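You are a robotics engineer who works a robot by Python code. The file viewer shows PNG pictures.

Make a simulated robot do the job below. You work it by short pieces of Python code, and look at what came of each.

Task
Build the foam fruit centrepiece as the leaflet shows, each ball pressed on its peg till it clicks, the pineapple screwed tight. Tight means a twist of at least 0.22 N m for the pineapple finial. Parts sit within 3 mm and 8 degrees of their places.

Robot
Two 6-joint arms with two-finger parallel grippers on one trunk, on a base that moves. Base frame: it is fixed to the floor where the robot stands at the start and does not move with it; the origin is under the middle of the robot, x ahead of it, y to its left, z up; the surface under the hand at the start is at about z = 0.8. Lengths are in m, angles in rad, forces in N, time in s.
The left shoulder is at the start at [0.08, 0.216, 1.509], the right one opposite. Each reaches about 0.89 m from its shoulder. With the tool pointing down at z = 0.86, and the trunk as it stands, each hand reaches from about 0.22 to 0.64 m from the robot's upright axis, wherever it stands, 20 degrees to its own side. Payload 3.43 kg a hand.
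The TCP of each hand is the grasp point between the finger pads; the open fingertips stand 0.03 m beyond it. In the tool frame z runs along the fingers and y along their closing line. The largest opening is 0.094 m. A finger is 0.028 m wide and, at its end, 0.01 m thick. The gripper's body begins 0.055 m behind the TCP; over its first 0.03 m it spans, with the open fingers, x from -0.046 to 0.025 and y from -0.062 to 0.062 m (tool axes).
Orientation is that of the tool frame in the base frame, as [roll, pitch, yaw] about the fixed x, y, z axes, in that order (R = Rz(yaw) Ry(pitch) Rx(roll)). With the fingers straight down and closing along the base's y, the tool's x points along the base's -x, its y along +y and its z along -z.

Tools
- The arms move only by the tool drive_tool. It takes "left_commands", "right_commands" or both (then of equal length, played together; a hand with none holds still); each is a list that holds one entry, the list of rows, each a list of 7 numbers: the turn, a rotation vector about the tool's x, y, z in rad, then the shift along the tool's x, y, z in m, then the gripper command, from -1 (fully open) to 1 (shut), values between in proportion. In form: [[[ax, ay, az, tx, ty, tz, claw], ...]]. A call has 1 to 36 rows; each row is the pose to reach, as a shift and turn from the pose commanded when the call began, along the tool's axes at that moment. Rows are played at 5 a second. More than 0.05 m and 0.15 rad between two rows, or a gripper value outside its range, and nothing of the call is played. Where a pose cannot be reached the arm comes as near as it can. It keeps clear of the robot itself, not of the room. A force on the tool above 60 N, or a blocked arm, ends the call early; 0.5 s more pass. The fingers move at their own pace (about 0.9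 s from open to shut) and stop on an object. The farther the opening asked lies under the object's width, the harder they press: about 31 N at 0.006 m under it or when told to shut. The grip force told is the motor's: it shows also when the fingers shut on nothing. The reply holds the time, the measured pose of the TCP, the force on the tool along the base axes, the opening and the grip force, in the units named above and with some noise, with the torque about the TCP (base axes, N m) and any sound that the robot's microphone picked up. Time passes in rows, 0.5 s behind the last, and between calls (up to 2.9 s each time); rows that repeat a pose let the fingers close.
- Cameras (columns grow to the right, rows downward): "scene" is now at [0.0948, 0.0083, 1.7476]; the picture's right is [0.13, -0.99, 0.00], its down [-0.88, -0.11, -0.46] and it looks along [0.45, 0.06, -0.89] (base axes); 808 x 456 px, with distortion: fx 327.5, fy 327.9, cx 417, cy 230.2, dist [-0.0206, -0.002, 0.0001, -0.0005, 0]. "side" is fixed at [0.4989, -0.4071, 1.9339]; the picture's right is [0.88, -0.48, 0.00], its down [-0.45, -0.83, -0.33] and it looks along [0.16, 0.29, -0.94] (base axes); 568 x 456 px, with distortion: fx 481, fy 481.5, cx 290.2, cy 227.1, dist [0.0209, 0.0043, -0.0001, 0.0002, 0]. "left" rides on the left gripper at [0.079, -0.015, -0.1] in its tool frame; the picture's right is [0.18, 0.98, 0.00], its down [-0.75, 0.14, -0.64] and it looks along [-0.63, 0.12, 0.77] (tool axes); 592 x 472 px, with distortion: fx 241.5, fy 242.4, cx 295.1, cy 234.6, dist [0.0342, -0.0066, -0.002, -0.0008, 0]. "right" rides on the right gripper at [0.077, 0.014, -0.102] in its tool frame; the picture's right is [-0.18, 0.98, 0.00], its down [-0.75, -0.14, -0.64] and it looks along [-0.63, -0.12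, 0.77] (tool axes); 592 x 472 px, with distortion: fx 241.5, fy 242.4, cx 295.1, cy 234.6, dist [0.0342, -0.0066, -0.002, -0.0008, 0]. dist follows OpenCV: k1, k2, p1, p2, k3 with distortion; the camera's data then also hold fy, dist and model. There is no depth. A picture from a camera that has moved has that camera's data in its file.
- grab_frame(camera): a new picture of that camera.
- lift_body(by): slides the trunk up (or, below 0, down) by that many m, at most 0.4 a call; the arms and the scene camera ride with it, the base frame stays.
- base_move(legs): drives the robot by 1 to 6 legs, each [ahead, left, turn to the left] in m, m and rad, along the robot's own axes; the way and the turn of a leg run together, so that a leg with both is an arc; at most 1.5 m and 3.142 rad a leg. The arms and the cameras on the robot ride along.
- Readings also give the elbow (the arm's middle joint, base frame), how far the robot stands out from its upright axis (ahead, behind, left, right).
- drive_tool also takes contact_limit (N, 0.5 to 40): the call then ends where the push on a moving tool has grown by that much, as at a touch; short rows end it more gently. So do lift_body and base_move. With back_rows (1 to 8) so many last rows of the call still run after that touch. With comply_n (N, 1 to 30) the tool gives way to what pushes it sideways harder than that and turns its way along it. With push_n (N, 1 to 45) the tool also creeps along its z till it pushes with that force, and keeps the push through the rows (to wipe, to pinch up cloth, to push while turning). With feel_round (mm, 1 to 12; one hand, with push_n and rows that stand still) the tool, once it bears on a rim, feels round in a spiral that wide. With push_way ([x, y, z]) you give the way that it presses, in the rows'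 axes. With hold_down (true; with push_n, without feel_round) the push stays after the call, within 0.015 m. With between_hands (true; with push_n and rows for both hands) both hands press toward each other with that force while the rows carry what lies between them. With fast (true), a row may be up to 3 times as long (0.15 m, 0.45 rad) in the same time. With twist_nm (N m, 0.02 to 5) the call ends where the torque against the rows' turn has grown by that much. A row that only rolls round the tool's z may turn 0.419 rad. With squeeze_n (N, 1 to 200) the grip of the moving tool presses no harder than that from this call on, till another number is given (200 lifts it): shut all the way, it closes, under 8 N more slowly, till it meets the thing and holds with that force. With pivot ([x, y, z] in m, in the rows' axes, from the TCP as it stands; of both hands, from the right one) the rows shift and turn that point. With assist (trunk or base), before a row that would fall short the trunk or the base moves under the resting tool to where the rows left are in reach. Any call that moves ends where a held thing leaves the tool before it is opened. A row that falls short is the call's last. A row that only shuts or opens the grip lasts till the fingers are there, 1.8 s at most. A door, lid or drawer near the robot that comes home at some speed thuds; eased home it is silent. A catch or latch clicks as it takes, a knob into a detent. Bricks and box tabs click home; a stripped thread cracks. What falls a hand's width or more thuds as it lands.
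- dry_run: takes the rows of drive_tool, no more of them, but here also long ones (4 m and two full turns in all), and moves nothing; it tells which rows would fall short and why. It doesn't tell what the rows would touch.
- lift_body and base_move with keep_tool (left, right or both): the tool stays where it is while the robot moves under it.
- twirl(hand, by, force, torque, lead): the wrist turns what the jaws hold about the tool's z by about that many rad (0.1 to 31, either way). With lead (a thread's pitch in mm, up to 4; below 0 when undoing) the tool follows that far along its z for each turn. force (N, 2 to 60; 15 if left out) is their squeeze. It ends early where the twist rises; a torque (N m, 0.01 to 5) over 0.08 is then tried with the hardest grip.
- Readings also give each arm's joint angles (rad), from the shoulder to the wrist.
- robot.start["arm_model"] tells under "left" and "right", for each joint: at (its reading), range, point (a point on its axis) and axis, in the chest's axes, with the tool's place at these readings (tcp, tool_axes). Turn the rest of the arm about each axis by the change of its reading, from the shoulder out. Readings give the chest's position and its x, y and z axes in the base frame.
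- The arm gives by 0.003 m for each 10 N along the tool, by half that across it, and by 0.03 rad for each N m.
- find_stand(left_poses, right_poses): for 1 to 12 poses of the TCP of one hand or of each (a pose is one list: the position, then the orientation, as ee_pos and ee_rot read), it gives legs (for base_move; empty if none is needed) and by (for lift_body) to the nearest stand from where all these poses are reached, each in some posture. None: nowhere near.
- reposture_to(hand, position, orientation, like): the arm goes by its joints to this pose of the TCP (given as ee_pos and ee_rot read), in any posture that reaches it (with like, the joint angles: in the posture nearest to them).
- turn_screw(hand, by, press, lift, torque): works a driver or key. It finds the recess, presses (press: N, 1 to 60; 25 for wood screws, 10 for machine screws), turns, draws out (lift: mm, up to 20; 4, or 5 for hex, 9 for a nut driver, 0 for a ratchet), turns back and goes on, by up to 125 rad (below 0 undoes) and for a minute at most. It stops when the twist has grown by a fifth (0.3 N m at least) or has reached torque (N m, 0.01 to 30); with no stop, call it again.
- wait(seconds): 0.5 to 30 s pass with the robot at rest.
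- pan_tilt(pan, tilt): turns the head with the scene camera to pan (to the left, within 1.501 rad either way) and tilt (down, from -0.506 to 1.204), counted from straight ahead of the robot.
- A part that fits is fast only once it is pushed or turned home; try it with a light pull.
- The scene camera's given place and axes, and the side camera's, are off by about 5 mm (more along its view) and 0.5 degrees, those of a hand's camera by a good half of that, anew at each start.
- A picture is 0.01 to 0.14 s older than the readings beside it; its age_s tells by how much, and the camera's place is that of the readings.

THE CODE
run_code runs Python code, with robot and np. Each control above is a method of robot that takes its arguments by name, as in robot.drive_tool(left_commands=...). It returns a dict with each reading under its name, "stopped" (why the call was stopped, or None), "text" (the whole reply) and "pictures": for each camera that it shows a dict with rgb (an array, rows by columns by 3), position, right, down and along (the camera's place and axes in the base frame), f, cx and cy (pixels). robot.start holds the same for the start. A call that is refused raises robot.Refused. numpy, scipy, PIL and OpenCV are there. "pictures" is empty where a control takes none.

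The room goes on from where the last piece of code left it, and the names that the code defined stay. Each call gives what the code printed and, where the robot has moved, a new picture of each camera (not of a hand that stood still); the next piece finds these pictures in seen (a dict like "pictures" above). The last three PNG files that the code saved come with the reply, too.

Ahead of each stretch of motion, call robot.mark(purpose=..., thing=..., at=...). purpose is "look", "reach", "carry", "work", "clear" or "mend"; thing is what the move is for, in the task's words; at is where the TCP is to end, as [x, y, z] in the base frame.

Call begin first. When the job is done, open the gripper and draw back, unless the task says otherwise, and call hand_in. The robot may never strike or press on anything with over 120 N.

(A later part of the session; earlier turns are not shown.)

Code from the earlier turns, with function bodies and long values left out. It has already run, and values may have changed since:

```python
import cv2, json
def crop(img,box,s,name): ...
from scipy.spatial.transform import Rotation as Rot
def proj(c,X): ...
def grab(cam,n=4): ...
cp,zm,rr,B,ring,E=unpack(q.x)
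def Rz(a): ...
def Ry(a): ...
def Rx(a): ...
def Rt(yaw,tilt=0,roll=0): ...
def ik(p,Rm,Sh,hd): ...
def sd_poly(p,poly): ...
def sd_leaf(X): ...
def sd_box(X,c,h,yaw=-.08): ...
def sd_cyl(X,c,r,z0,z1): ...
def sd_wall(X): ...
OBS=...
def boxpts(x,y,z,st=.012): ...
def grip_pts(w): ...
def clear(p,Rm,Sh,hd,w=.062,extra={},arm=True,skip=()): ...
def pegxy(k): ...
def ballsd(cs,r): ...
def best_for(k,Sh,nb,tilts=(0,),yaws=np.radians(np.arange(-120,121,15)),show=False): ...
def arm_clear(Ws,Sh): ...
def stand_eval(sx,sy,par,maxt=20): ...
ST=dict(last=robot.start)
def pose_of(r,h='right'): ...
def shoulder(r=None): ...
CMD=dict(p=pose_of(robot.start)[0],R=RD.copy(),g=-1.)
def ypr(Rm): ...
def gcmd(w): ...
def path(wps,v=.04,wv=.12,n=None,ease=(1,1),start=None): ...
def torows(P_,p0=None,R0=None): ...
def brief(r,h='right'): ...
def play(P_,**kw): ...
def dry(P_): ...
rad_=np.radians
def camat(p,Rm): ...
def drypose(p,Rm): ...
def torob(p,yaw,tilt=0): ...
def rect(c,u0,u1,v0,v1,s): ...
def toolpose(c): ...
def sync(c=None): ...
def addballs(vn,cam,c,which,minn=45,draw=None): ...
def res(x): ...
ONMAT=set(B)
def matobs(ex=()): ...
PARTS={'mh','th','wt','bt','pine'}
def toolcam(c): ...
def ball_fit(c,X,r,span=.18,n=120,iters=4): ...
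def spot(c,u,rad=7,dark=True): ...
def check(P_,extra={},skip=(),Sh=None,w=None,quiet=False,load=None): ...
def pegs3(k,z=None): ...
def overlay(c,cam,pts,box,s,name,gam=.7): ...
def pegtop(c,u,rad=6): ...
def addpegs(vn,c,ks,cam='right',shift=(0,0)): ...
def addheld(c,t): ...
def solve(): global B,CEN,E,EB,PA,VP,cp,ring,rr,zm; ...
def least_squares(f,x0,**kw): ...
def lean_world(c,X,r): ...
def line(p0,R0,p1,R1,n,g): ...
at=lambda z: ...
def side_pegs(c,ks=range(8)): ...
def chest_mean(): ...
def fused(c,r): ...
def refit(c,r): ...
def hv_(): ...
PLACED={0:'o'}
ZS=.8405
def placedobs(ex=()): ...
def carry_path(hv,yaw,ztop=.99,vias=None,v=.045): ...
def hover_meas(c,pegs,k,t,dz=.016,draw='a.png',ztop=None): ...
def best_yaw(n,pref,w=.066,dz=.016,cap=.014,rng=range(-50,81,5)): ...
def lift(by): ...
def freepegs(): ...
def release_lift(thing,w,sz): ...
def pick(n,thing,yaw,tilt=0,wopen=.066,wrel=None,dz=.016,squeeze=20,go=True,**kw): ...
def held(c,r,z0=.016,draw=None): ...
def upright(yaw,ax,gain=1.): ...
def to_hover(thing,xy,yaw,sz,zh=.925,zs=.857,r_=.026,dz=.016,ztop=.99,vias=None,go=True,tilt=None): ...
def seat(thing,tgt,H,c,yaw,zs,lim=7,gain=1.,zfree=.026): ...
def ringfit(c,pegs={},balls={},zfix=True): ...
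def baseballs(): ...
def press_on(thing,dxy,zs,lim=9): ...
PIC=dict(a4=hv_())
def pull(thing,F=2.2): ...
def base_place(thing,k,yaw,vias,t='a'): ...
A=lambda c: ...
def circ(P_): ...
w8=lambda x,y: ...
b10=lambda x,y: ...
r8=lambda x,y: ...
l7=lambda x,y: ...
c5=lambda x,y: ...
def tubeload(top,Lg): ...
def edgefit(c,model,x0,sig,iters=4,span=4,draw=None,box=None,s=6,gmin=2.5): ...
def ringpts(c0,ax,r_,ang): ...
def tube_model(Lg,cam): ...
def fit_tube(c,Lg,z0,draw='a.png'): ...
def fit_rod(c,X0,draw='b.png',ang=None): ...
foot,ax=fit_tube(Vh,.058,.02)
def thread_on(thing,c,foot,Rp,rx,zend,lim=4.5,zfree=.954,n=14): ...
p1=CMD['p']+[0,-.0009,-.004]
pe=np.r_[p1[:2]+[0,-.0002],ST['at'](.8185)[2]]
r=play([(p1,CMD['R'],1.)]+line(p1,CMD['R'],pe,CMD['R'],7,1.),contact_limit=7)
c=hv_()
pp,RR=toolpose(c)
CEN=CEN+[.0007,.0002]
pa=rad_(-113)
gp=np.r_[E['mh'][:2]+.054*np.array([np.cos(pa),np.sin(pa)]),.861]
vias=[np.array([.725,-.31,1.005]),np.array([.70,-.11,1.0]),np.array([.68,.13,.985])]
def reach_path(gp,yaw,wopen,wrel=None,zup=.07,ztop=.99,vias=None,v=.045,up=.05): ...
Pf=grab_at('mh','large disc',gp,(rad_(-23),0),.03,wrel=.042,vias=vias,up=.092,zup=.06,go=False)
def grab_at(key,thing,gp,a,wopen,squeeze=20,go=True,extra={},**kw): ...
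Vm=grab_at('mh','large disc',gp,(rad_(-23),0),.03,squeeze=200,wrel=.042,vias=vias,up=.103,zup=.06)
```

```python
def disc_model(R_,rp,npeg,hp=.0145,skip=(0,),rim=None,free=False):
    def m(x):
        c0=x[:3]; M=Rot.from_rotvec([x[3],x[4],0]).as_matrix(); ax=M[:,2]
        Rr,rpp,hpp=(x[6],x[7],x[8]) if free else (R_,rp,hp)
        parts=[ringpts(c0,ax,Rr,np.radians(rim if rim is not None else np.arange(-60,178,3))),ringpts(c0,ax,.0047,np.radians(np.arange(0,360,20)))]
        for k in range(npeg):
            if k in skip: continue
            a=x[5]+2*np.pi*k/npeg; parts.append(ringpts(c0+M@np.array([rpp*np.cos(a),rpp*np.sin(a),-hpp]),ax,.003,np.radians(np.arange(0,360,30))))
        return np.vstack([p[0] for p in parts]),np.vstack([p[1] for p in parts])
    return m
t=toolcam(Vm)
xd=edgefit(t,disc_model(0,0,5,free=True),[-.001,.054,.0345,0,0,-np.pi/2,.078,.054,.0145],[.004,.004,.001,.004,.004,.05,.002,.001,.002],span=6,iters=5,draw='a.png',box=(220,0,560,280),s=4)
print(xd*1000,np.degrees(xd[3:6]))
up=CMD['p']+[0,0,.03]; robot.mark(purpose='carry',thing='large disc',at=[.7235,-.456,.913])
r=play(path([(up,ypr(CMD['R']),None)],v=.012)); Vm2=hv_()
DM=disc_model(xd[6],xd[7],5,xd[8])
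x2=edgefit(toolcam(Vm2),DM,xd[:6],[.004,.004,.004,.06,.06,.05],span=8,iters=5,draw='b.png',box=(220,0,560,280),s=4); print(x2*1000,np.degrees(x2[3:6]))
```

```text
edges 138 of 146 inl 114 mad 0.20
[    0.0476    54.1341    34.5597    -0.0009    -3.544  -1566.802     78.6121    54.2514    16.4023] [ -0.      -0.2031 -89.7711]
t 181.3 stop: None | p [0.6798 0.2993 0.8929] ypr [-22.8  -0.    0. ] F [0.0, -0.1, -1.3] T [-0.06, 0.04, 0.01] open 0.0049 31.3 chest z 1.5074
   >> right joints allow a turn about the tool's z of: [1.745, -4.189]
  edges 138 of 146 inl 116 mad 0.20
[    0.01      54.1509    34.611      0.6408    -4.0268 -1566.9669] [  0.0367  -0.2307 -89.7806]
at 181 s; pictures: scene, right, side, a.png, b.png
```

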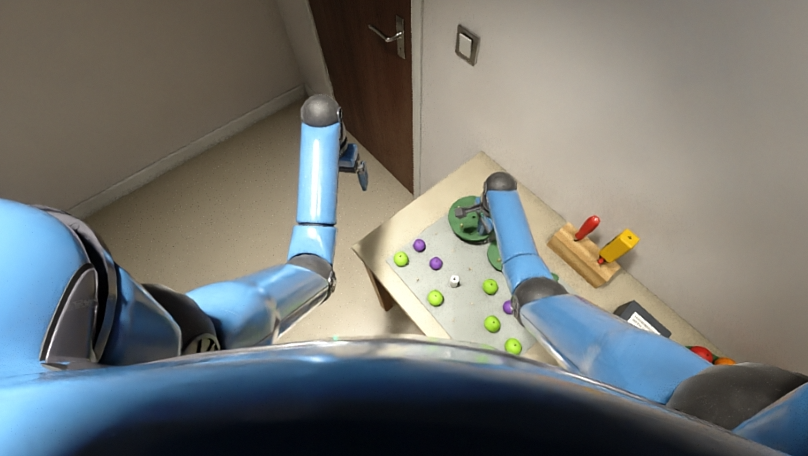

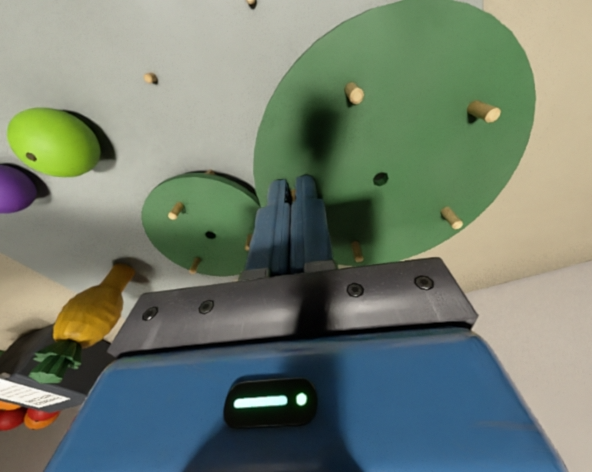

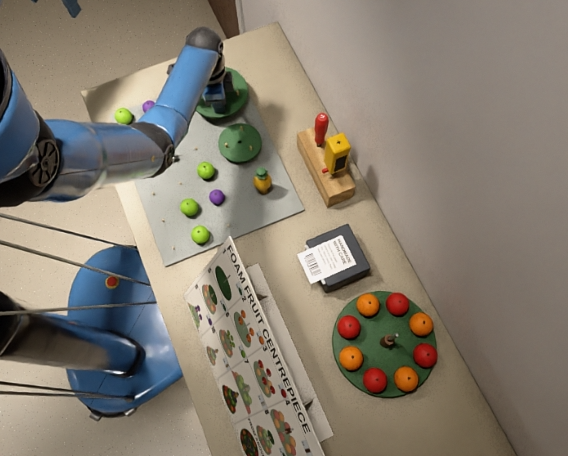

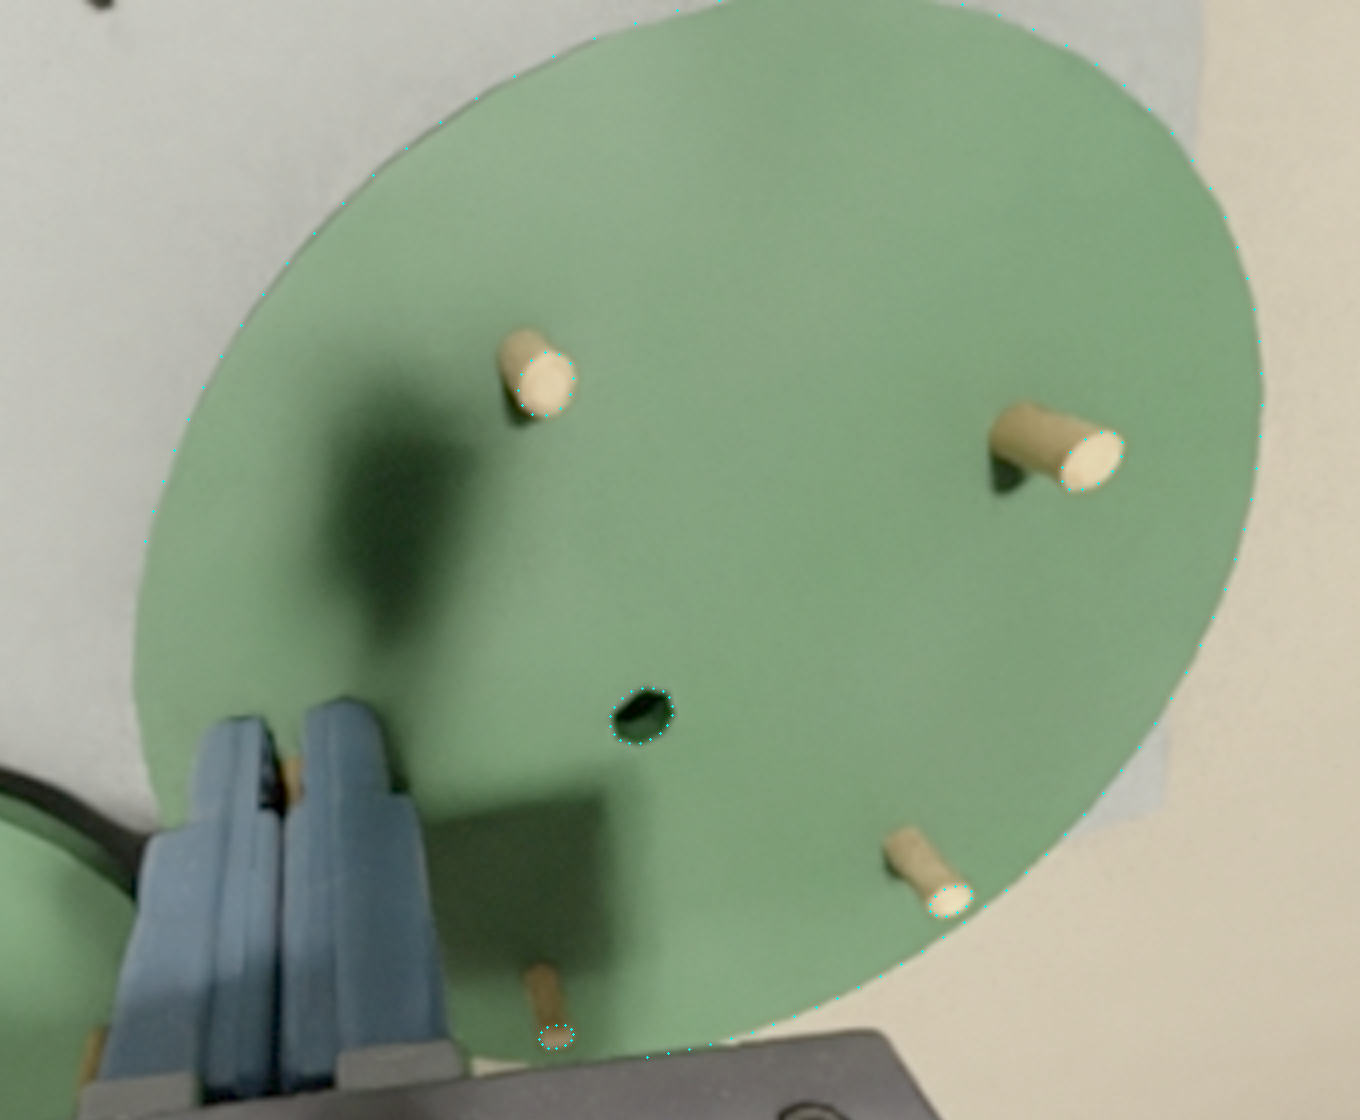

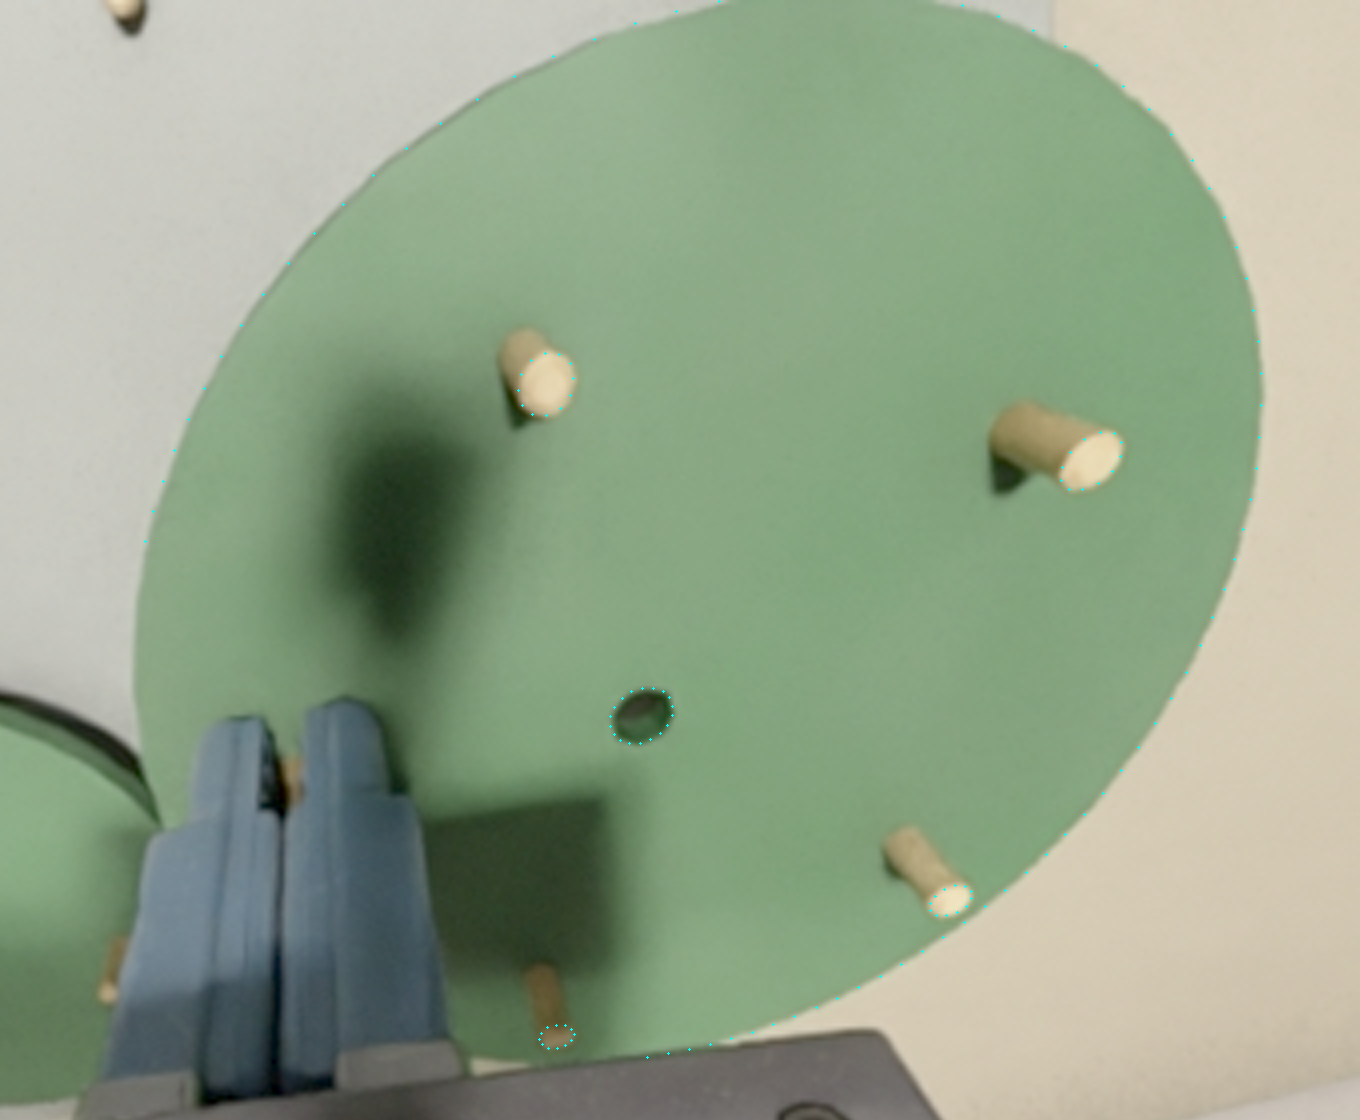

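```python
def discload(x,R_,n=24):
    a=np.arange(n)*2*np.pi/n; return np.vstack([np.c_[x[0]+f*(R_-.004)*np.cos(a),x[1]+f*(R_-.004)*np.sin(a),np.full(n,x[2]+.003),np.full(n,.004)] for f in (1,.66,.33,0)])
yawD=rad_(-22.2); Rp=Rt(yawD); tgtD=np.r_[CEN,0]-Rp@np.r_[x2[:2],0]; print(tgtD)
hv=np.r_[tgtD[:2]+[.02,.10],1.012]
Pd=path([(CMD['p']+[0,-.005,.04],rad_(-23),None),([.665,.14,.995],rad_(-23),None),([.672,-.10,1.01],rad_(-22.6),None),([.715,-.27,1.012],yawD,None),(hv,yawD,None)],v=.04)
m,qs,Dd=check(Pd,{**matobs(),**placedobs()},w=.006,load=discload(x2,.078))
assert min(v[0] for v in m.values())>.012 and qs[:,5].min()>-1.99
r=play(Pd); Vh=hv_(); print('pose err',((toolpose(Vh)[0]-CMD['p'])*1000).round(1))
x3=edgefit(toolcam(Vh),DM,x2,[.004,.004,.004,.06,.06,.05],span=5); print(x3*1000)
T=ringfit(Vh,{},baseballs())
rx=fit_rod(Vh,T(np.r_[CEN,.9488])); print('ring centre',T(np.r_[CEN,.9488]))
```

```text
[ 0.7231 -0.4552  0.    ]
21 rows; clear {'rod': (0.042, 20), 'L_rod': (0.029, 20), 'L_rack': (0.04, 11), 'L_th': (0.036, 0), 'L_pine': (0.038, 6)} reach 0.628 q1 1.29 q4 1.99 q6 -1.91 q7 -0.26..1.23
t 185.9 stop: None | p [ 0.7437 -0.355   1.0128] ypr [-22.3   0.4   0.1] F [-0.1, 0.8, -0.5] T [-0.03, 0.0, 0.0] open 0.0049 31.4 chest z 1.5074
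   >> right joints allow a turn about the tool's z of: [3.142, -2.618]
pose err [-0.   0.4  0.6]
  edges 138 of 146 inl 121 mad 0.15
[   -0.1159    54.1521    34.7143     1.4361    -3.137  -1565.8137]
  ball 0 [-60.8 -14.8 229.5] at z [   8.6 -125.7] 6 no
  ball 6 [ 1.  -0.6 -1.7] at z [ 1.2 -0.1] 120 
  ball 4 [ 2.2 -4.5 -5.2] at z [ 1. -1.] 120 no
  ball 2 [  70.7  -47.2 -145.4] at z [-7.8  4.1] 3 no
  ball 1 [-131.8   62.   269.1] at z [ 23. 870.] 7 no
  ball 3 [ 3.8 -4.7 -6.3] at z [ 0.9 -1. ] 84 no
  ball 5 [ 1.1 -2.1 -3.5] at z [ 1.1 -0.1] 120 
  ball 7 [ 1.2 -0.2 -2.4] at z [1.1 0.1] 87 
  fit [ 1.1 -0.1 -0.1] deg 0.00 rms 0.26
  edges 24 of 24 inl 24 mad 0.08
  rod [ 0.7447 -0.405   0.004 ]
ring centre [ 0.7447 -0.4051  0.9487]
at 186 s; pictures: scene, right, side, b.png
```

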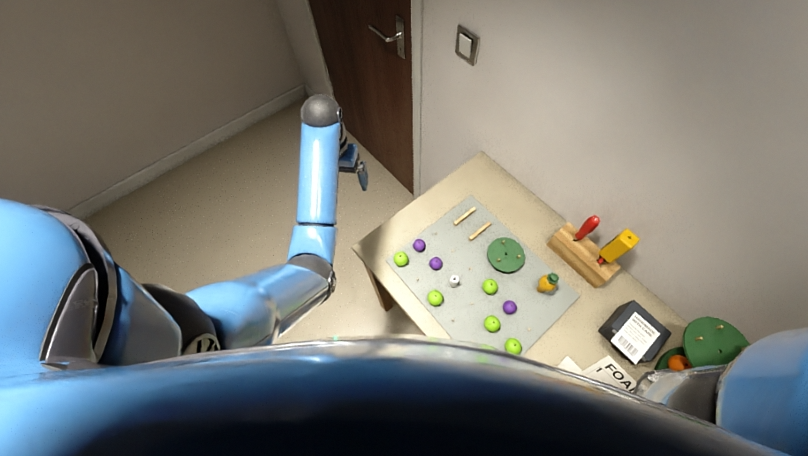

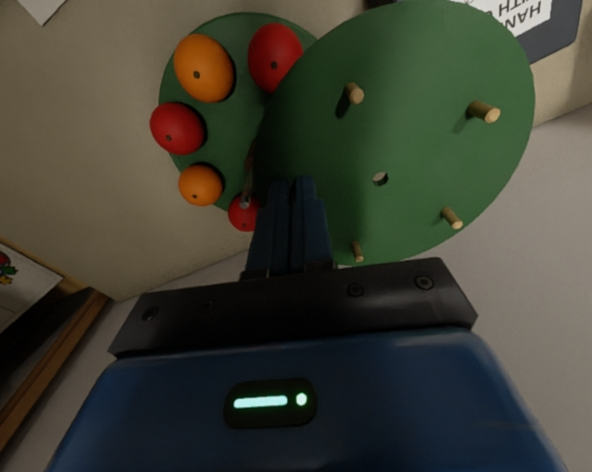

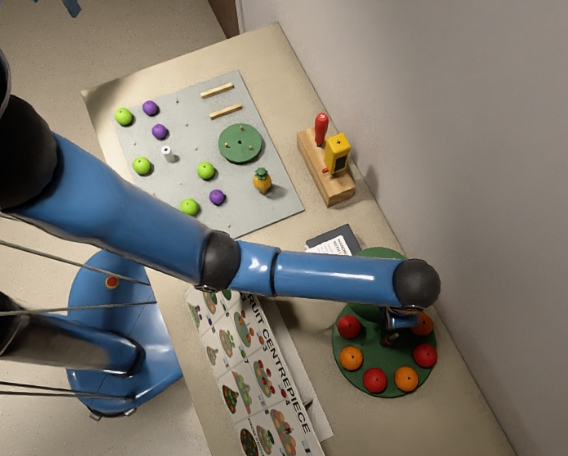

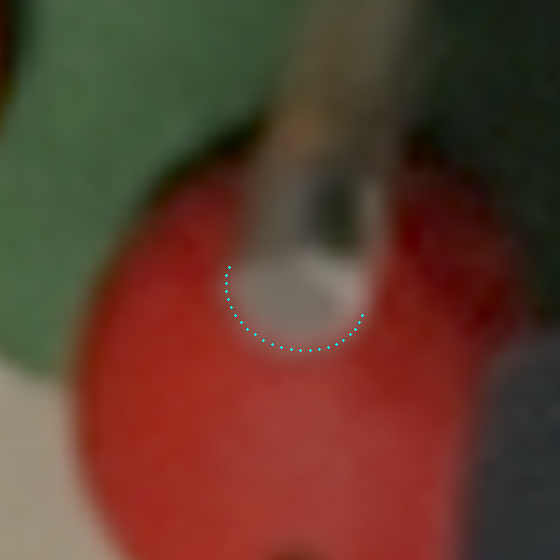

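```python
def rimfit(c,X0,R_,ang,sigR=.002):
    ca=A(c); m=lambda x:ringpts(np.array([x[0],x[1],X0[2]]),np.array([0,0,1.]),x[2],np.radians(ang))
    return edgefit(ca,m,[X0[0],X0[1],R_],[.003,.003,sigR],span=3)
print('rim',rimfit(Vh,np.r_[rx,.815],.118,np.arange(100,290,3)))
footD=np.array([.0001,.0541,.0404])
def over_rod(thing,c,foot,Rp,rx,z,zend,zpre=.012):
    e=toolpose(c)[0]-CMD['p']; CMD['p']=CMD['p']+.6*e; err=.4*e; err[2]=0
    at=lambda z:np.r_[rx,z]-Rp@foot-err; ST['at']=at; ST['Rp']=Rp; ST['hb']=foot
    robot.mark(purpose='carry',thing=thing,at=at(zend).tolist())
    mid=at(z+zpre); mid[:2]=.8*mid[:2]+.2*CMD['p'][:2]
    r=play(path([(mid,ypr(Rp),None),(at(z),ypr(Rp),None)],v=.025)); c2_=hv_(); pp,RR=toolpose(c2_); print('foot at',pp+RR@foot); return c2_
c=over_rod('large disc',Vh,footD,Rp,rx,.953,.874)
print('rim',rimfit(c,np.r_[rx,.815],.118,np.arange(130,250,3),.0001)); T=ringfit(c,{},{k:v for k,v in baseballs().items() if k in (5,6,7)}); print(T(np.r_[CEN,.9488]))
a=np.linspace(0,2*np.pi,12,endpoint=False)
overlay(c,'right',np.c_[rx[0]+.004*np.cos(a),rx[1]+.004*np.sin(a),np.full(12,.948)],(360,160,400,200),20,'a.png',gam=.5)
```

```text
edges 53 of 64 inl 52 mad 0.15
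rim [ 0.745  -0.4047  0.1172]
t 187.6 stop: None | p [ 0.7263 -0.4543  0.9941] ypr [-22.3   0.4   0.2] F [-0.7, 0.4, -0.2] T [-0.02, 0.03, 0.02] open 0.0049 30.6 chest z 1.5074
   >> right joints allow a turn about the tool's z of: [3.316, -2.443]
foot at [ 0.746  -0.4047  0.9527]
  edges 19 of 40 inl 17 mad 0.10
rim [ 0.7457 -0.4045  0.118 ]
  ball 6 [0.8 0.4 1.9] at z [0.8 0.4] 57 no
  ball 5 [ 1.3 -0.1 -1.2] at z [1.2 0.1] 81 
  fit [ 1.1  0.1 -0.1] deg 0.01 rms 0.13
[ 0.7447 -0.4049  0.9487]
at 188 s; pictures: scene, right, side, a.png
```

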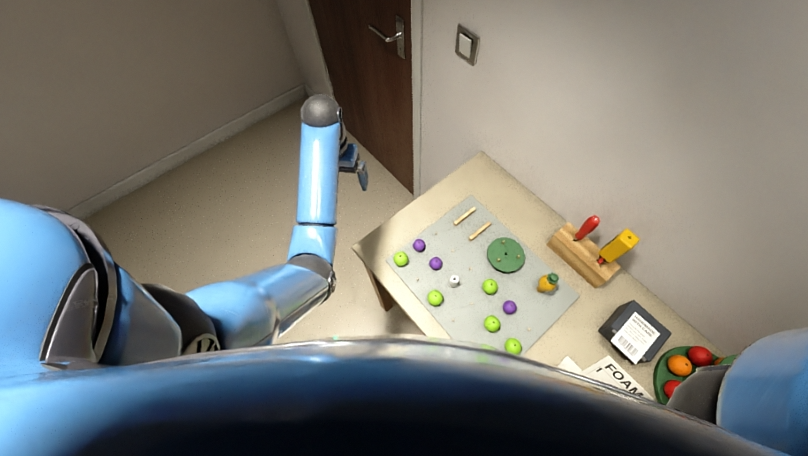

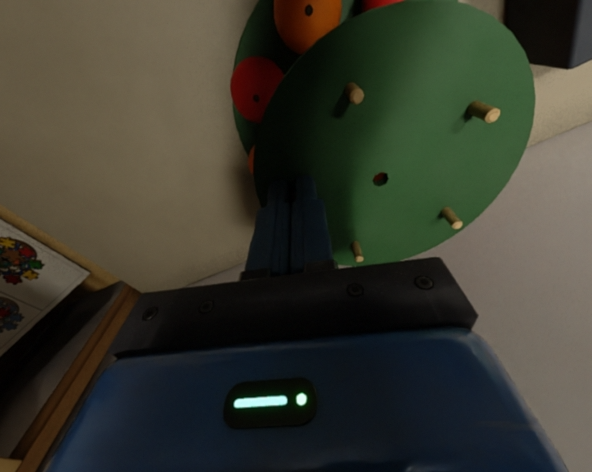

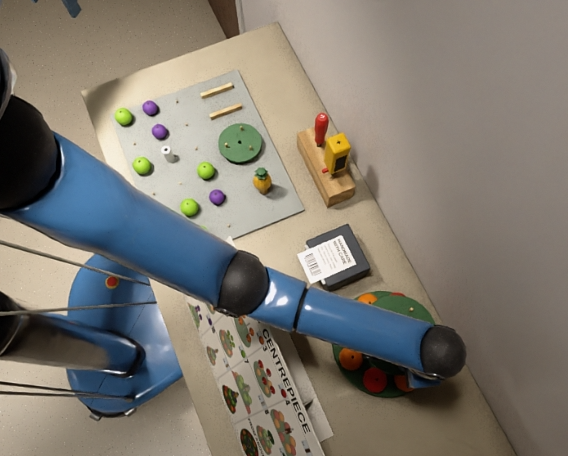

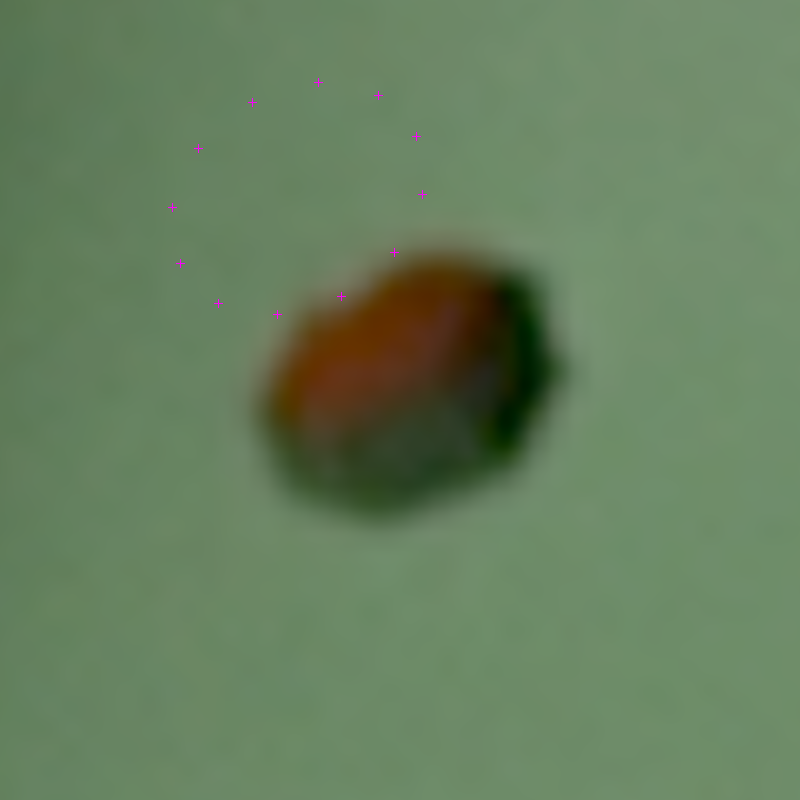

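```python
p1=CMD['p']+[-.0012,-.0001,-.001]; pe=np.r_[p1[:2],ST['at'](.871)[2]]
robot.mark(purpose='carry',thing='large disc',at=(pe+[0,0,.003]).tolist())
rows=[(p1,Rp,1.),(p1-[0,0,.002],Rp,1.),(p1-[0,0,.005],Rp,1.),(p1-[0,0,.009],Rp,1.)]
rows+=line(rows[-1][0],Rp,pe+[0,0,.006],Rp,7,1.)+line(pe+[0,0,.006],Rp,pe,Rp,3,1.)
check(rows[-1:],placedobs(),w=.006,skip=('rod','tube'))
r=play(rows,contact_limit=3.5)
c=hv_(); pp,RR=toolpose(c); print('foot at',pp+RR@footD)
if r['stopped']: CMD['R']=Rp; CMD['p']=np.r_[pe[:2],pp[2]]
x4=edgefit(toolcam(c),DM,x2,[.004,.004,.004,.06,.06,.05],span=5); print(x4*1000)
```

```text
1 rows; clear {'placed': (0.02, 0)} reach 0.669 q1 1.46 q4 0.64 q6 -1.29 q7 -0.43..-0.43
t 192.3 stop: stopped in row 14 (right hand): the force on the tool changed by as much as was asked; the commanded pose now lies on the row's line, as far along as the tool got | p [ 0.7259 -0.4551  0.9147] ypr [-22.3   0.3   0.3] F [0.1, 0.3, 0.4] T [0.03, 0.01, 0.02] open 0.0049 30.9 chest z 1.5074
   >> right joints allow a turn about the tool's z of: [3.316, -2.443] | stopped in row 14 (right hand): the force on the tool changed by as much as was asked; the commanded pose now lies on the row's line, as far along as the tool got
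foot at [ 0.7459 -0.4047  0.8742]
  edges 137 of 146 inl 110 mad 0.27
[    0.0515    54.2788    34.4116    -3.8788    -2.2305 -1570.2026]
at 192 s; pictures: scene, right, side
```

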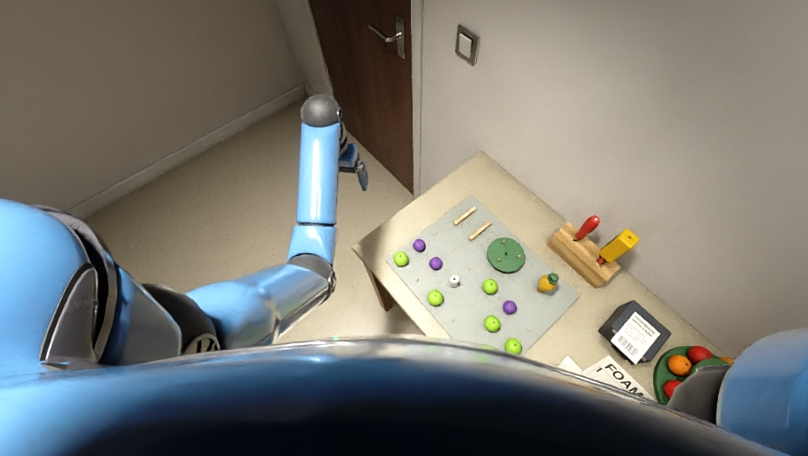

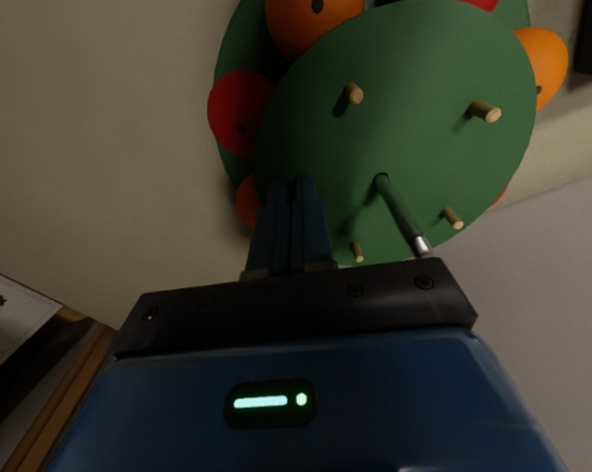

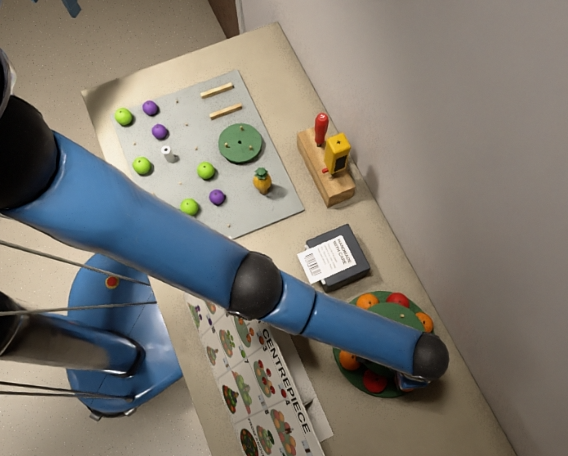

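```python
CEN=np.array([.7440,-.4052])
DISC=dict(l=dict(R=.0783,rp=.0541,n=5,z=.880,th=rad_(176),on={},c=CEN.copy()),p=dict(R=.056,rp=.0362,n=3,z=.935,th=rad_(176),on={},c=CEN.copy()))
PARTS.add('MID')
def dpeg(t,k,dz=0):
    d=DISC[t]; a=d['th']+2*np.pi*k/d['n']; return np.r_[d['c']+d['rp']*np.array([np.cos(a),np.sin(a)]),d['z']+dz]
def placedobs(ex=()):
    o={'placed':ballsd([np.r_[pegxy(k),ZS] for k in PLACED],.026)}
    for t,key in (('l','MID'),('p','TOP')):
        if key not in PARTS: continue
        d=DISC[t]; o[key]=lambda X,d=d:sd_cyl(X,d['c'],d['R'],d['z']-.006,d['z'])
        cs=[dpeg(t,k,rr[t]-.001) for k in d['on'] if (t,k) not in ex]
        if cs: o['on_'+t]=ballsd(cs,rr[t])
        fr=[dpeg(t,k,.013) for k in range(d['n']) if k not in d['on'] and (t,k) not in ex]
        if fr: o['pegs_'+t]=ballsd(fr,.004)
    return o
S_,hd_=shoulder()
def scan(t,k,nb,w,dz,yaws,tilts=(0,)):
    d=DISC[t]; old=d['on']; d['on']={j:1 for j in nb}; ex=placedobs([(t,k)]); d['on']=old; out=[]
    for tl in tilts:
        for y in yaws:
            Rm=Rt(rad_(y),rad_(tl)); o,qq,Dd=clear(dpeg(t,k,rr[t]-.001)-dz*Rm[:,2],Rm,S_,hd_,w=w,extra=ex); o.pop('MID',0); o.pop('TOP',0); o.pop('placed',0); o.pop('tube',0)
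            a=min(o,key=o.get); out.append(f'{y}/{tl}:{a}{o[a]*1000:.0f}({Dd:.3f})')
    print(k,round(np.degrees(d['th']+2*np.pi*k/d['n']))%360,' '.join(out))
scan('l',2,[],.055,.018,(-50,-40,-30),(0,8,12))
scan('l',4,[2],.055,.018,(-60,-50,-40,-30,-20))
scan('l',1,[2,4],.055,.018,range(-70,11,10))
scan('l',3,[1,2,4],.055,.018,range(-90,-20,10))
scan('l',0,[1,2,3,4],.055,.018,range(-100,-40,10))
```

```text
2 320 -50/0:pegs_l20(0.693) -40/0:pegs_l23(0.693) -30/0:pegs_l20(0.693) -50/8:pegs_l21(0.669) -40/8:rod23(0.669) -30/8:pegs_l21(0.669) -50/12:rod18(0.658) -40/12:rod18(0.658) -30/12:rod18(0.659)
4 104 -60/0:pegs_l20(0.614) -50/0:pegs_l21(0.614) -40/0:pegs_l22(0.614) -30/0:rod19(0.614) -20/0:rod11(0.614)
1 248 -70/0:on_l4(0.665) -60/0:on_l2(0.665) -50/0:on_l2(0.665) -40/0:rod3(0.665) -30/0:rod5(0.665) -20/0:rod6(0.665) -10/0:rod5(0.665) 0/0:rod4(0.665) 10/0:rod10(0.665)
3 32 -90/0:on_l2(0.663) -80/0:on_l4(0.663) -70/0:rod5(0.663) -60/0:rod6(0.663) -50/0:rod5(0.663) -40/0:rod3(0.663) -30/0:on_l2(0.663)
0 176 -100/0:rod5(0.616) -90/0:rod6(0.616) -80/0:rod4(0.616) -70/0:on_l3(0.616) -60/0:on_l2(0.616) -50/0:on_l4(0.616)
at 192 s; pictures: none, as the robot has not moved
```

```python
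ST['lastpeg']=None
def pick(n,thing,yaw,tilt=0,wopen=.066,wrel=None,dz=.016,squeeze=20,go=True,**kw):
    a=(rad_(yaw),rad_(tilt)); gp=B[n]-dz*Rt(*a)[:,2]; Pf=reach_path(gp,a,wopen,wrel,**kw)
    m,qs,Dd=check(Pf[1:],{**matobs([n]),**placedobs([ST.get('lastpeg')])})
    if not go: return
    assert min(v[0] for v in m.values())>=.004 and Dd<.679 and qs[:,5].min()>-2.0
    robot.mark(purpose='reach',thing=thing,at=gp.tolist())
    r=play(Pf+[(gp,Pf[-1][1],Pf[-1][2]),(gp,Pf[-1][1],1.)],squeeze_n=squeeze); assert not r['stopped']; ONMAT.discard(n)
    c=hv_(); print('pose err',((toolpose(c)[0]-CMD['p'])*1000).round(1)); ST['tilt']=tilt; PIC[n]=c; return held(c,rr[n[0]],dz),c
ST['lastpeg']=('l',1)
y=best_yaw('l3',25,w=.058,dz=.018)
vias=[np.array([.715,-.33,1.005]),np.array([.695,-.11,.995]),np.array([.62,.07,.98])]
H,Vg=pick('l3','green lime ball',y,tilt=8,wopen=.058,wrel=.024,dz=.018,vias=vias,up=.08)
crop(grab('side',1)['rgb'],(320,280,450,410),6,'a.png')
```

```text
yaw l3 (0.014, 25)
22 rows; clear {'rod': (0.021, 0), 'tube': (0.032, 0), 'mp': (0.019, 21), 'th': (0.044, 21), 'pine': (0.034, 15), 'table': (0.009, 21), 'placed': (0.033, 0), 'MID': (0.017, 0), 'pegs_l': (0.036, 0)} reach 0.660 q1 1.46 q4 2.03 q6 -1.82 q7 -0.43..0.42
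t 199.1 stop: None | p [0.5724 0.1733 0.8439] ypr [25.   7.9 -0.1] F [-0.5, 0.3, 0.9] T [0.01, -0.01, 0.01] open 0.0428 18.4 chest z 1.5074
   >> right joints allow a turn about the tool's z of: [2.443, -3.316]
pose err [-0.9 -0.2  0.8]
held [-0.3  0.1 17.7] inl 96 stem lean deg [1.  0.3]
at 199 s; pictures: scene, right, side, a.png
```

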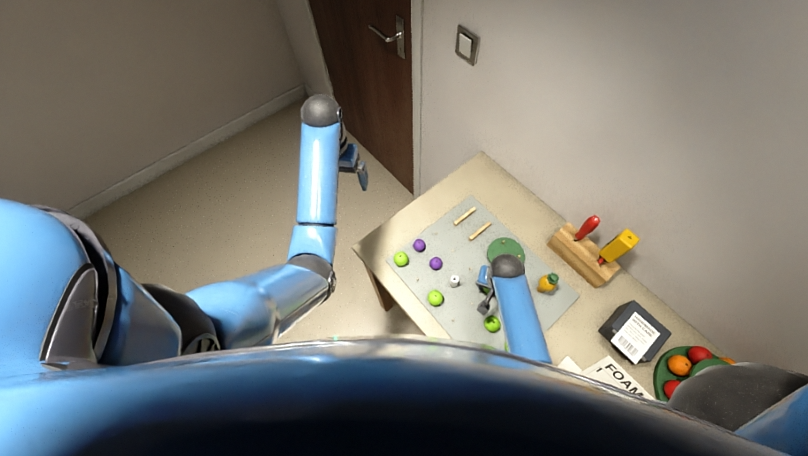

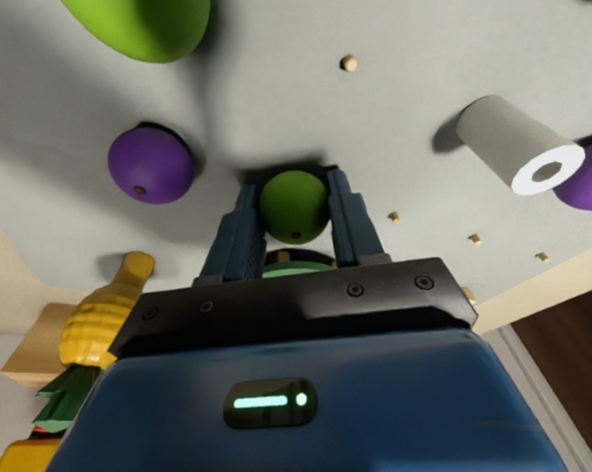

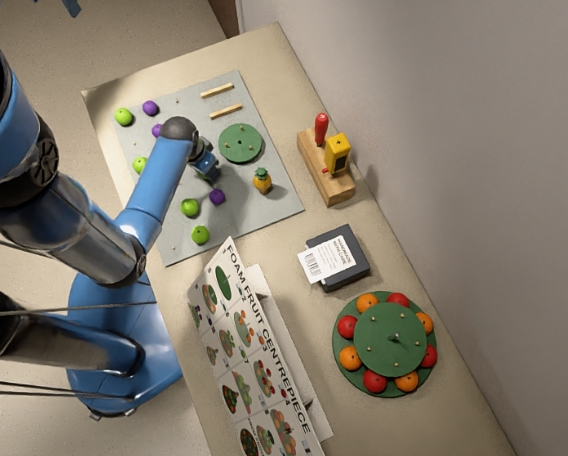

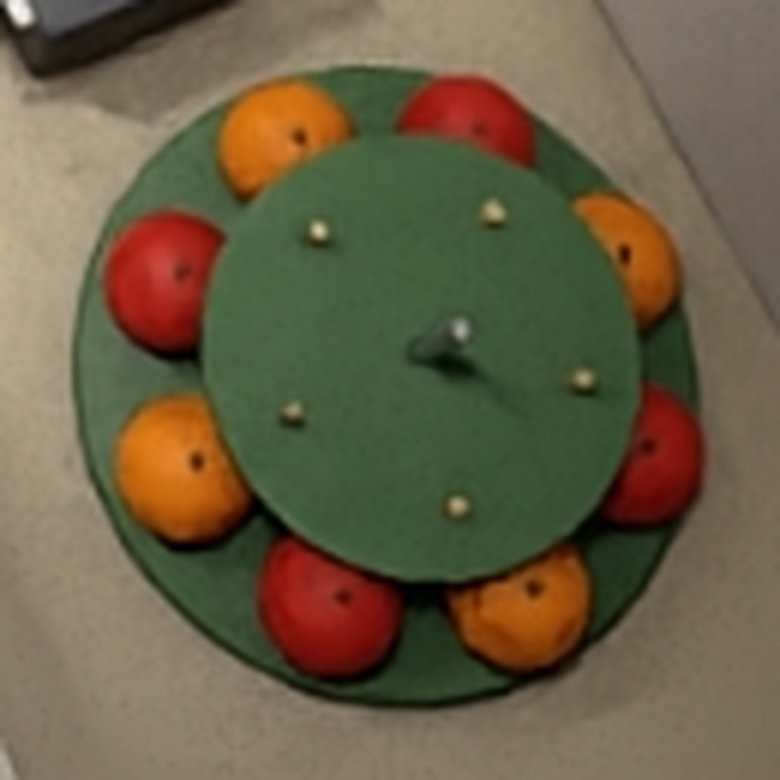

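```python
def visible(c,X,hb=None,r_=0):
    u=proj(c,X); dep=(X-c['position'])@c['along']
    vis=(dep>.02)&(u[:,0]>4)&(u[:,0]<587)&(u[:,1]>4)&(u[:,1]<290-(u[:,0]-140)*.115-6)
    poly=np.array([[232,182],[250,178],[290,200],[330,160],[356,163],[402,260],[185,288],[210,212]],np.float32)
    vis&=np.array([cv2.pointPolygonTest(poly,(float(a),float(b)),True)<-2 for a,b in u])
    return vis
def occl(c,X,spheres):
    d=X-c['position']; L_=np.linalg.norm(d,axis=1); d=d/L_[:,None]; ok=np.ones(len(X),bool)
    for s,r_ in spheres:
        v=s-c['position']; b=d@v; ok&=~((np.sqrt(np.maximum(v@v-b*b,0))<r_+.002)&(b<L_))
    return ok
def discfit(c,t,hb=None,draw='a.png',tiltsig=.01):
    d=DISC[t]; ca=A(c); p_,R_=toolpose(c); r_=rr[t]
    def full(x):
        c0=x[:3]; M=Rot.from_rotvec([x[3],x[4],0]).as_matrix(); ax=M[:,2]; parts=[ringpts(c0,ax,d['R'],np.radians(np.arange(0,360,3)))]; own=[-1]*120
        for k in range(d['n']):
            a=x[5]+2*np.pi*k/d['n']; f=lambda h:c0+M@np.array([d['rp']*np.cos(a),d['rp']*np.sin(a),h])
            if k in d['on']:
                s=f(r_-.001); v=s-ca['position']; D_=np.linalg.norm(v); v/=D_; parts.append(ringpts(s-v*r_**2/D_,v,r_*np.sqrt(1-r_**2/D_**2),np.radians(np.arange(0,360,12)))); own+=[k]*30
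            else: parts.append(ringpts(f(.016),ax,.003,np.radians(np.arange(0,360,24)))); own+=[-1]*15
        return np.vstack([p[0] for p in parts]),np.vstack([p[1] for p in parts]),np.array(own)
    x0=np.r_[d['c'],d['z'],0,0,d['th']]; X,_,own=full(x0); keep=visible(ca,X)
    if hb is not None: keep&=occl(ca,X,[(p_+R_@hb,r_)])
    for k in d['on']: keep&=occl(ca,X,[(dpeg(t,k,r_-.001),r_)])|(own==k)
    # only the part of the rim whose top edge is the outline
    rad=X[:120,:2]-d['c']; keep[:120]&=((ca['position'][:2]-X[:120,:2])*rad).sum(1)/d['R']<.012
    m=lambda x:(full(x)[0][keep],full(x)[1][keep])
    x=edgefit(ca,m,x0,[.004,.004,.0012,tiltsig,tiltsig,.06],span=5,iters=5,draw=draw,box=(60,0,540,290),s=3)
    M=Rot.from_rotvec([x[3],x[4],0]).as_matrix(); print('  disc',x[:3],'tilt',np.degrees(x[3:5]).round(1),'turn %.1f'%np.degrees(x[5]))
    return x,(lambda k,h:x[:3]+M@np.array([d['rp']*np.cos(x[5]+2*np.pi*k/d['n']),d['rp']*np.sin(x[5]+2*np.pi*k/d['n']),h]))
def tier_hover(thing,t,k,yaw,vias,dz=.018,go=True,hh=.045):
    a=(rad_(yaw),rad_(ST['tilt'])); Rm=Rt(*a); r_=rr[t]; seatp=dpeg(t,k,r_-.001)-dz*Rm[:,2]; hv=seatp+[0,0,hh+.016]
    Pd=carry_path(hv,a,vias=vias); m,qs,Dd=check(Pd,{**matobs(),**placedobs()},w=2*r_,load=[0,0,dz,r_])
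    m2,_,D2=check([(seatp+[0,0,z],Rm,1) for z in np.linspace(.05,-.002,5)],placedobs([(t,k)]),w=2*r_+.008,skip=('tube',))
    if not go: return
    assert min(v[0] for v in m.values())>=.006 and min(v[0] for v in m2.values())>=.003 and max(Dd,D2)<.678 and qs[:,5].min()>-2.0
    robot.mark(purpose='carry',thing=thing,at=seatp.tolist())
    r=play(Pd); assert not r['stopped']
    c=hv_(); print('pose err',((toolpose(c)[0]-CMD['p'])*1000).round(1)); H=held(c,r_,dz); x,pf=discfit(c,t,H[0]); PIC[t+str(k)]=c
    print('  peg',pf(k,.016),'off',((pf(k,.016)-dpeg(t,k,.016))*1000).round(1)); return c,H,x,pf
vl=[np.array([.62,.07,.98]),np.array([.70,-.11,.995]),np.array([.775,-.33,1.012])]
Vh,H,x,pf=tier_hover('green lime ball','l',2,-40,vl)
```

```text
20 rows; clear {'rod': (0.02, 16), 'mp': (0.027, 0), 'th': (0.043, 0), 'pine': (0.037, 4), 'table': (0.022, 0), 'L_rod': (0.021, 17), 'L_mp': (0.04, 0), 'L_th': (0.04, 0), 'L_pine': (0.032, 5), 'L_pegs_l': (0.043, 19)} reach 0.636 q1 1.37 q4 2.04 q6 -1.73 q7 -0.02..0.42
5 rows; clear {'rod': (0.022, 4), 'placed': (0.025, 4), 'MID': (0.005, 4), 'pegs_l': (0.025, 4)} reach 0.670 q1 1.37 q4 0.93 q6 -1.38 q7 -0.02..-0.02
t 203.4 stop: None | p [ 0.785  -0.4389  0.9794] ypr [-39.9   7.9   0.3] F [-0.2, -0.8, 0.5] T [-0.01, -0.01, -0.01] open 0.0428 17.9 chest z 1.5074
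   >> right joints allow a turn about the tool's z of: [2.967, -2.967]
pose err [ 1.2 -0.2 -0.3]
held [-0.3  0.2 17.6] inl 88 stem lean deg [-0.2  0.4]
  edges 117 of 117 inl 102 mad 0.20
  disc [ 0.7452 -0.406   0.881 ] tilt [ 0.  -0.1] turn 175.8
  peg [ 0.7865 -0.441   0.8971] off [ 1.1 -1.   1.1]
at 203 s; pictures: scene, right, side, a.png
```

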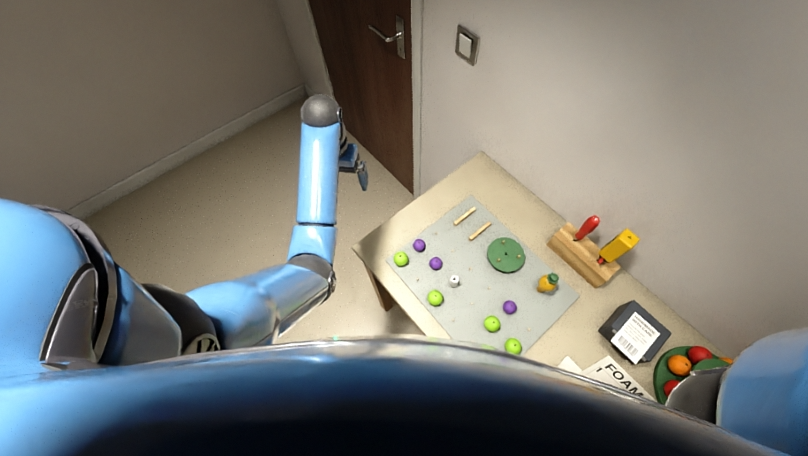

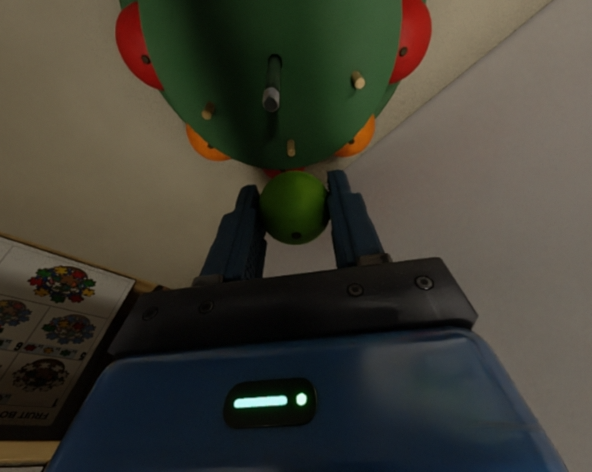

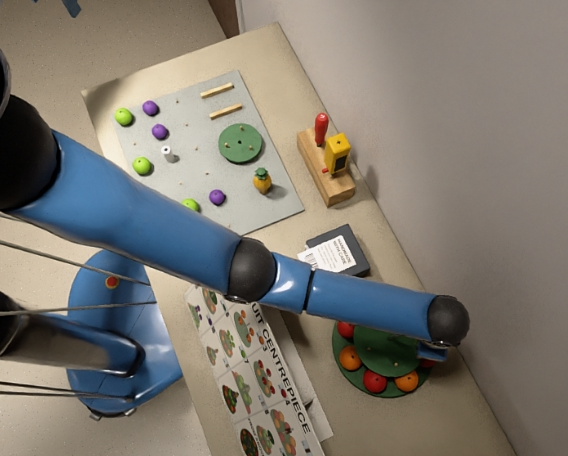

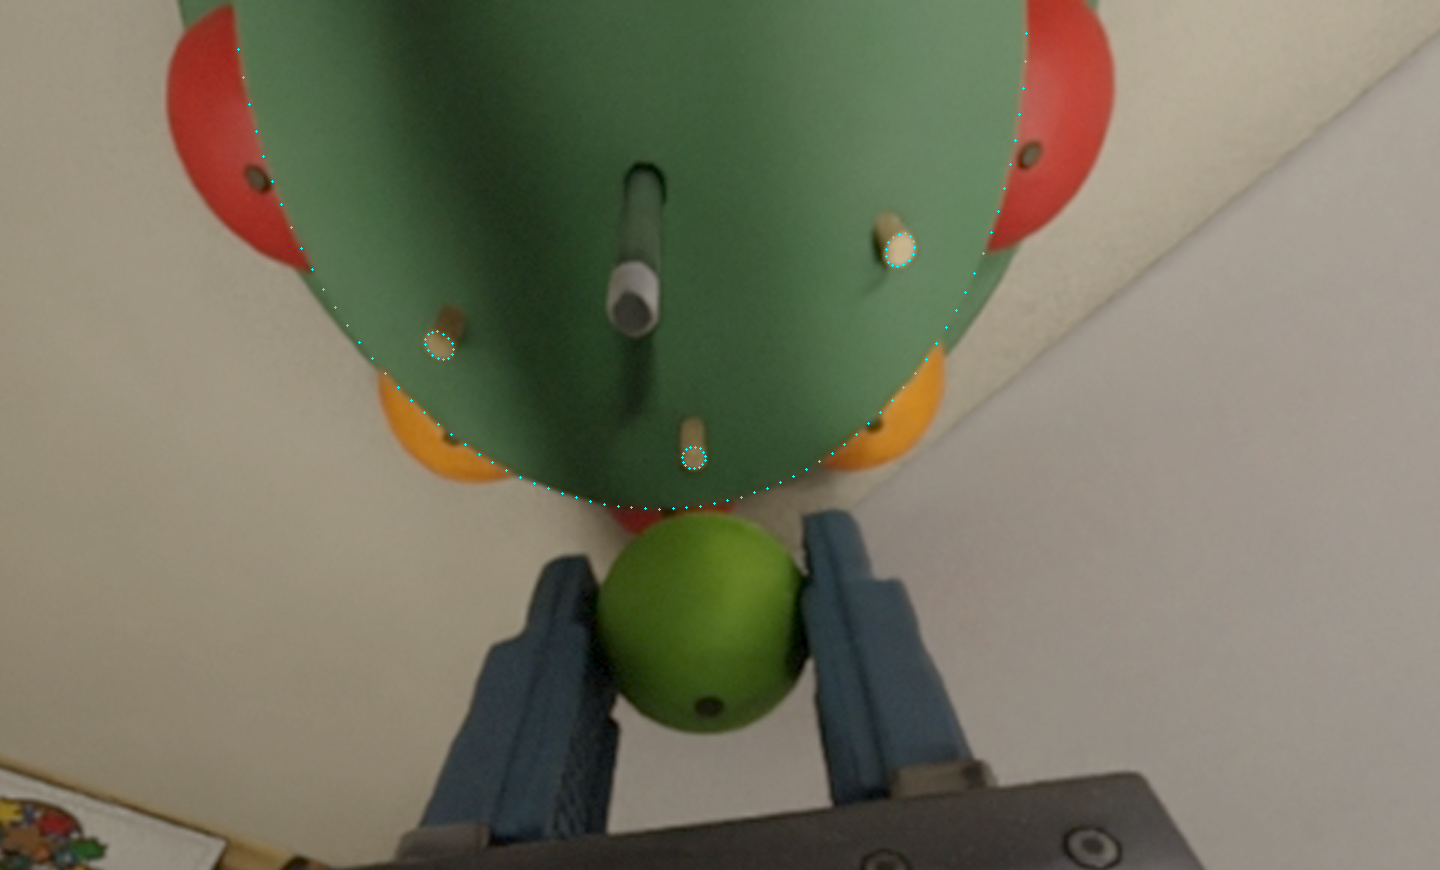

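```python
zsl=x[2]+rr['l']-.0014
ok,c=seat('green lime ball',pf(2,.016)[:2],H,Vh,-40,zsl,lim=8)
Hh=held(c,rr['l'],.018); x5,_=discfit(c,'l',Hh[0],tiltsig=.1)
```

```text
t 204.5 stop: None | p [ 0.785  -0.4399  0.9463] ypr [-39.9   8.    0.8] F [0.4, 0.5, -0.1] T [-0.04, 0.01, 0.03] open 0.0428 18.2 chest z 1.5074
   >> right joints allow a turn about the tool's z of: [2.967, -2.967]
t 206.6 stop: None | p [ 0.7858 -0.439   0.9155] ypr [-39.9   7.8   0.8] F [2.4, -1.2, 1.8] T [0.04, 0.02, 0.01] open 0.0428 18.1 chest z 1.5075
   >> right joints allow a turn about the tool's z of: [2.967, -2.967]
ball at [ 0.7871 -0.4401  0.8981] want [ 0.7865 -0.441   0.9012]
held [-0.8  0.  18.1] inl 73 stem lean deg [-1.8  0. ]
  edges 71 of 78 inl 50 mad 0.31
  disc [ 0.7429 -0.4041  0.8828] tilt [4.9 3.5] turn 179.4
at 207 s; pictures: scene, right, side, a.png
```

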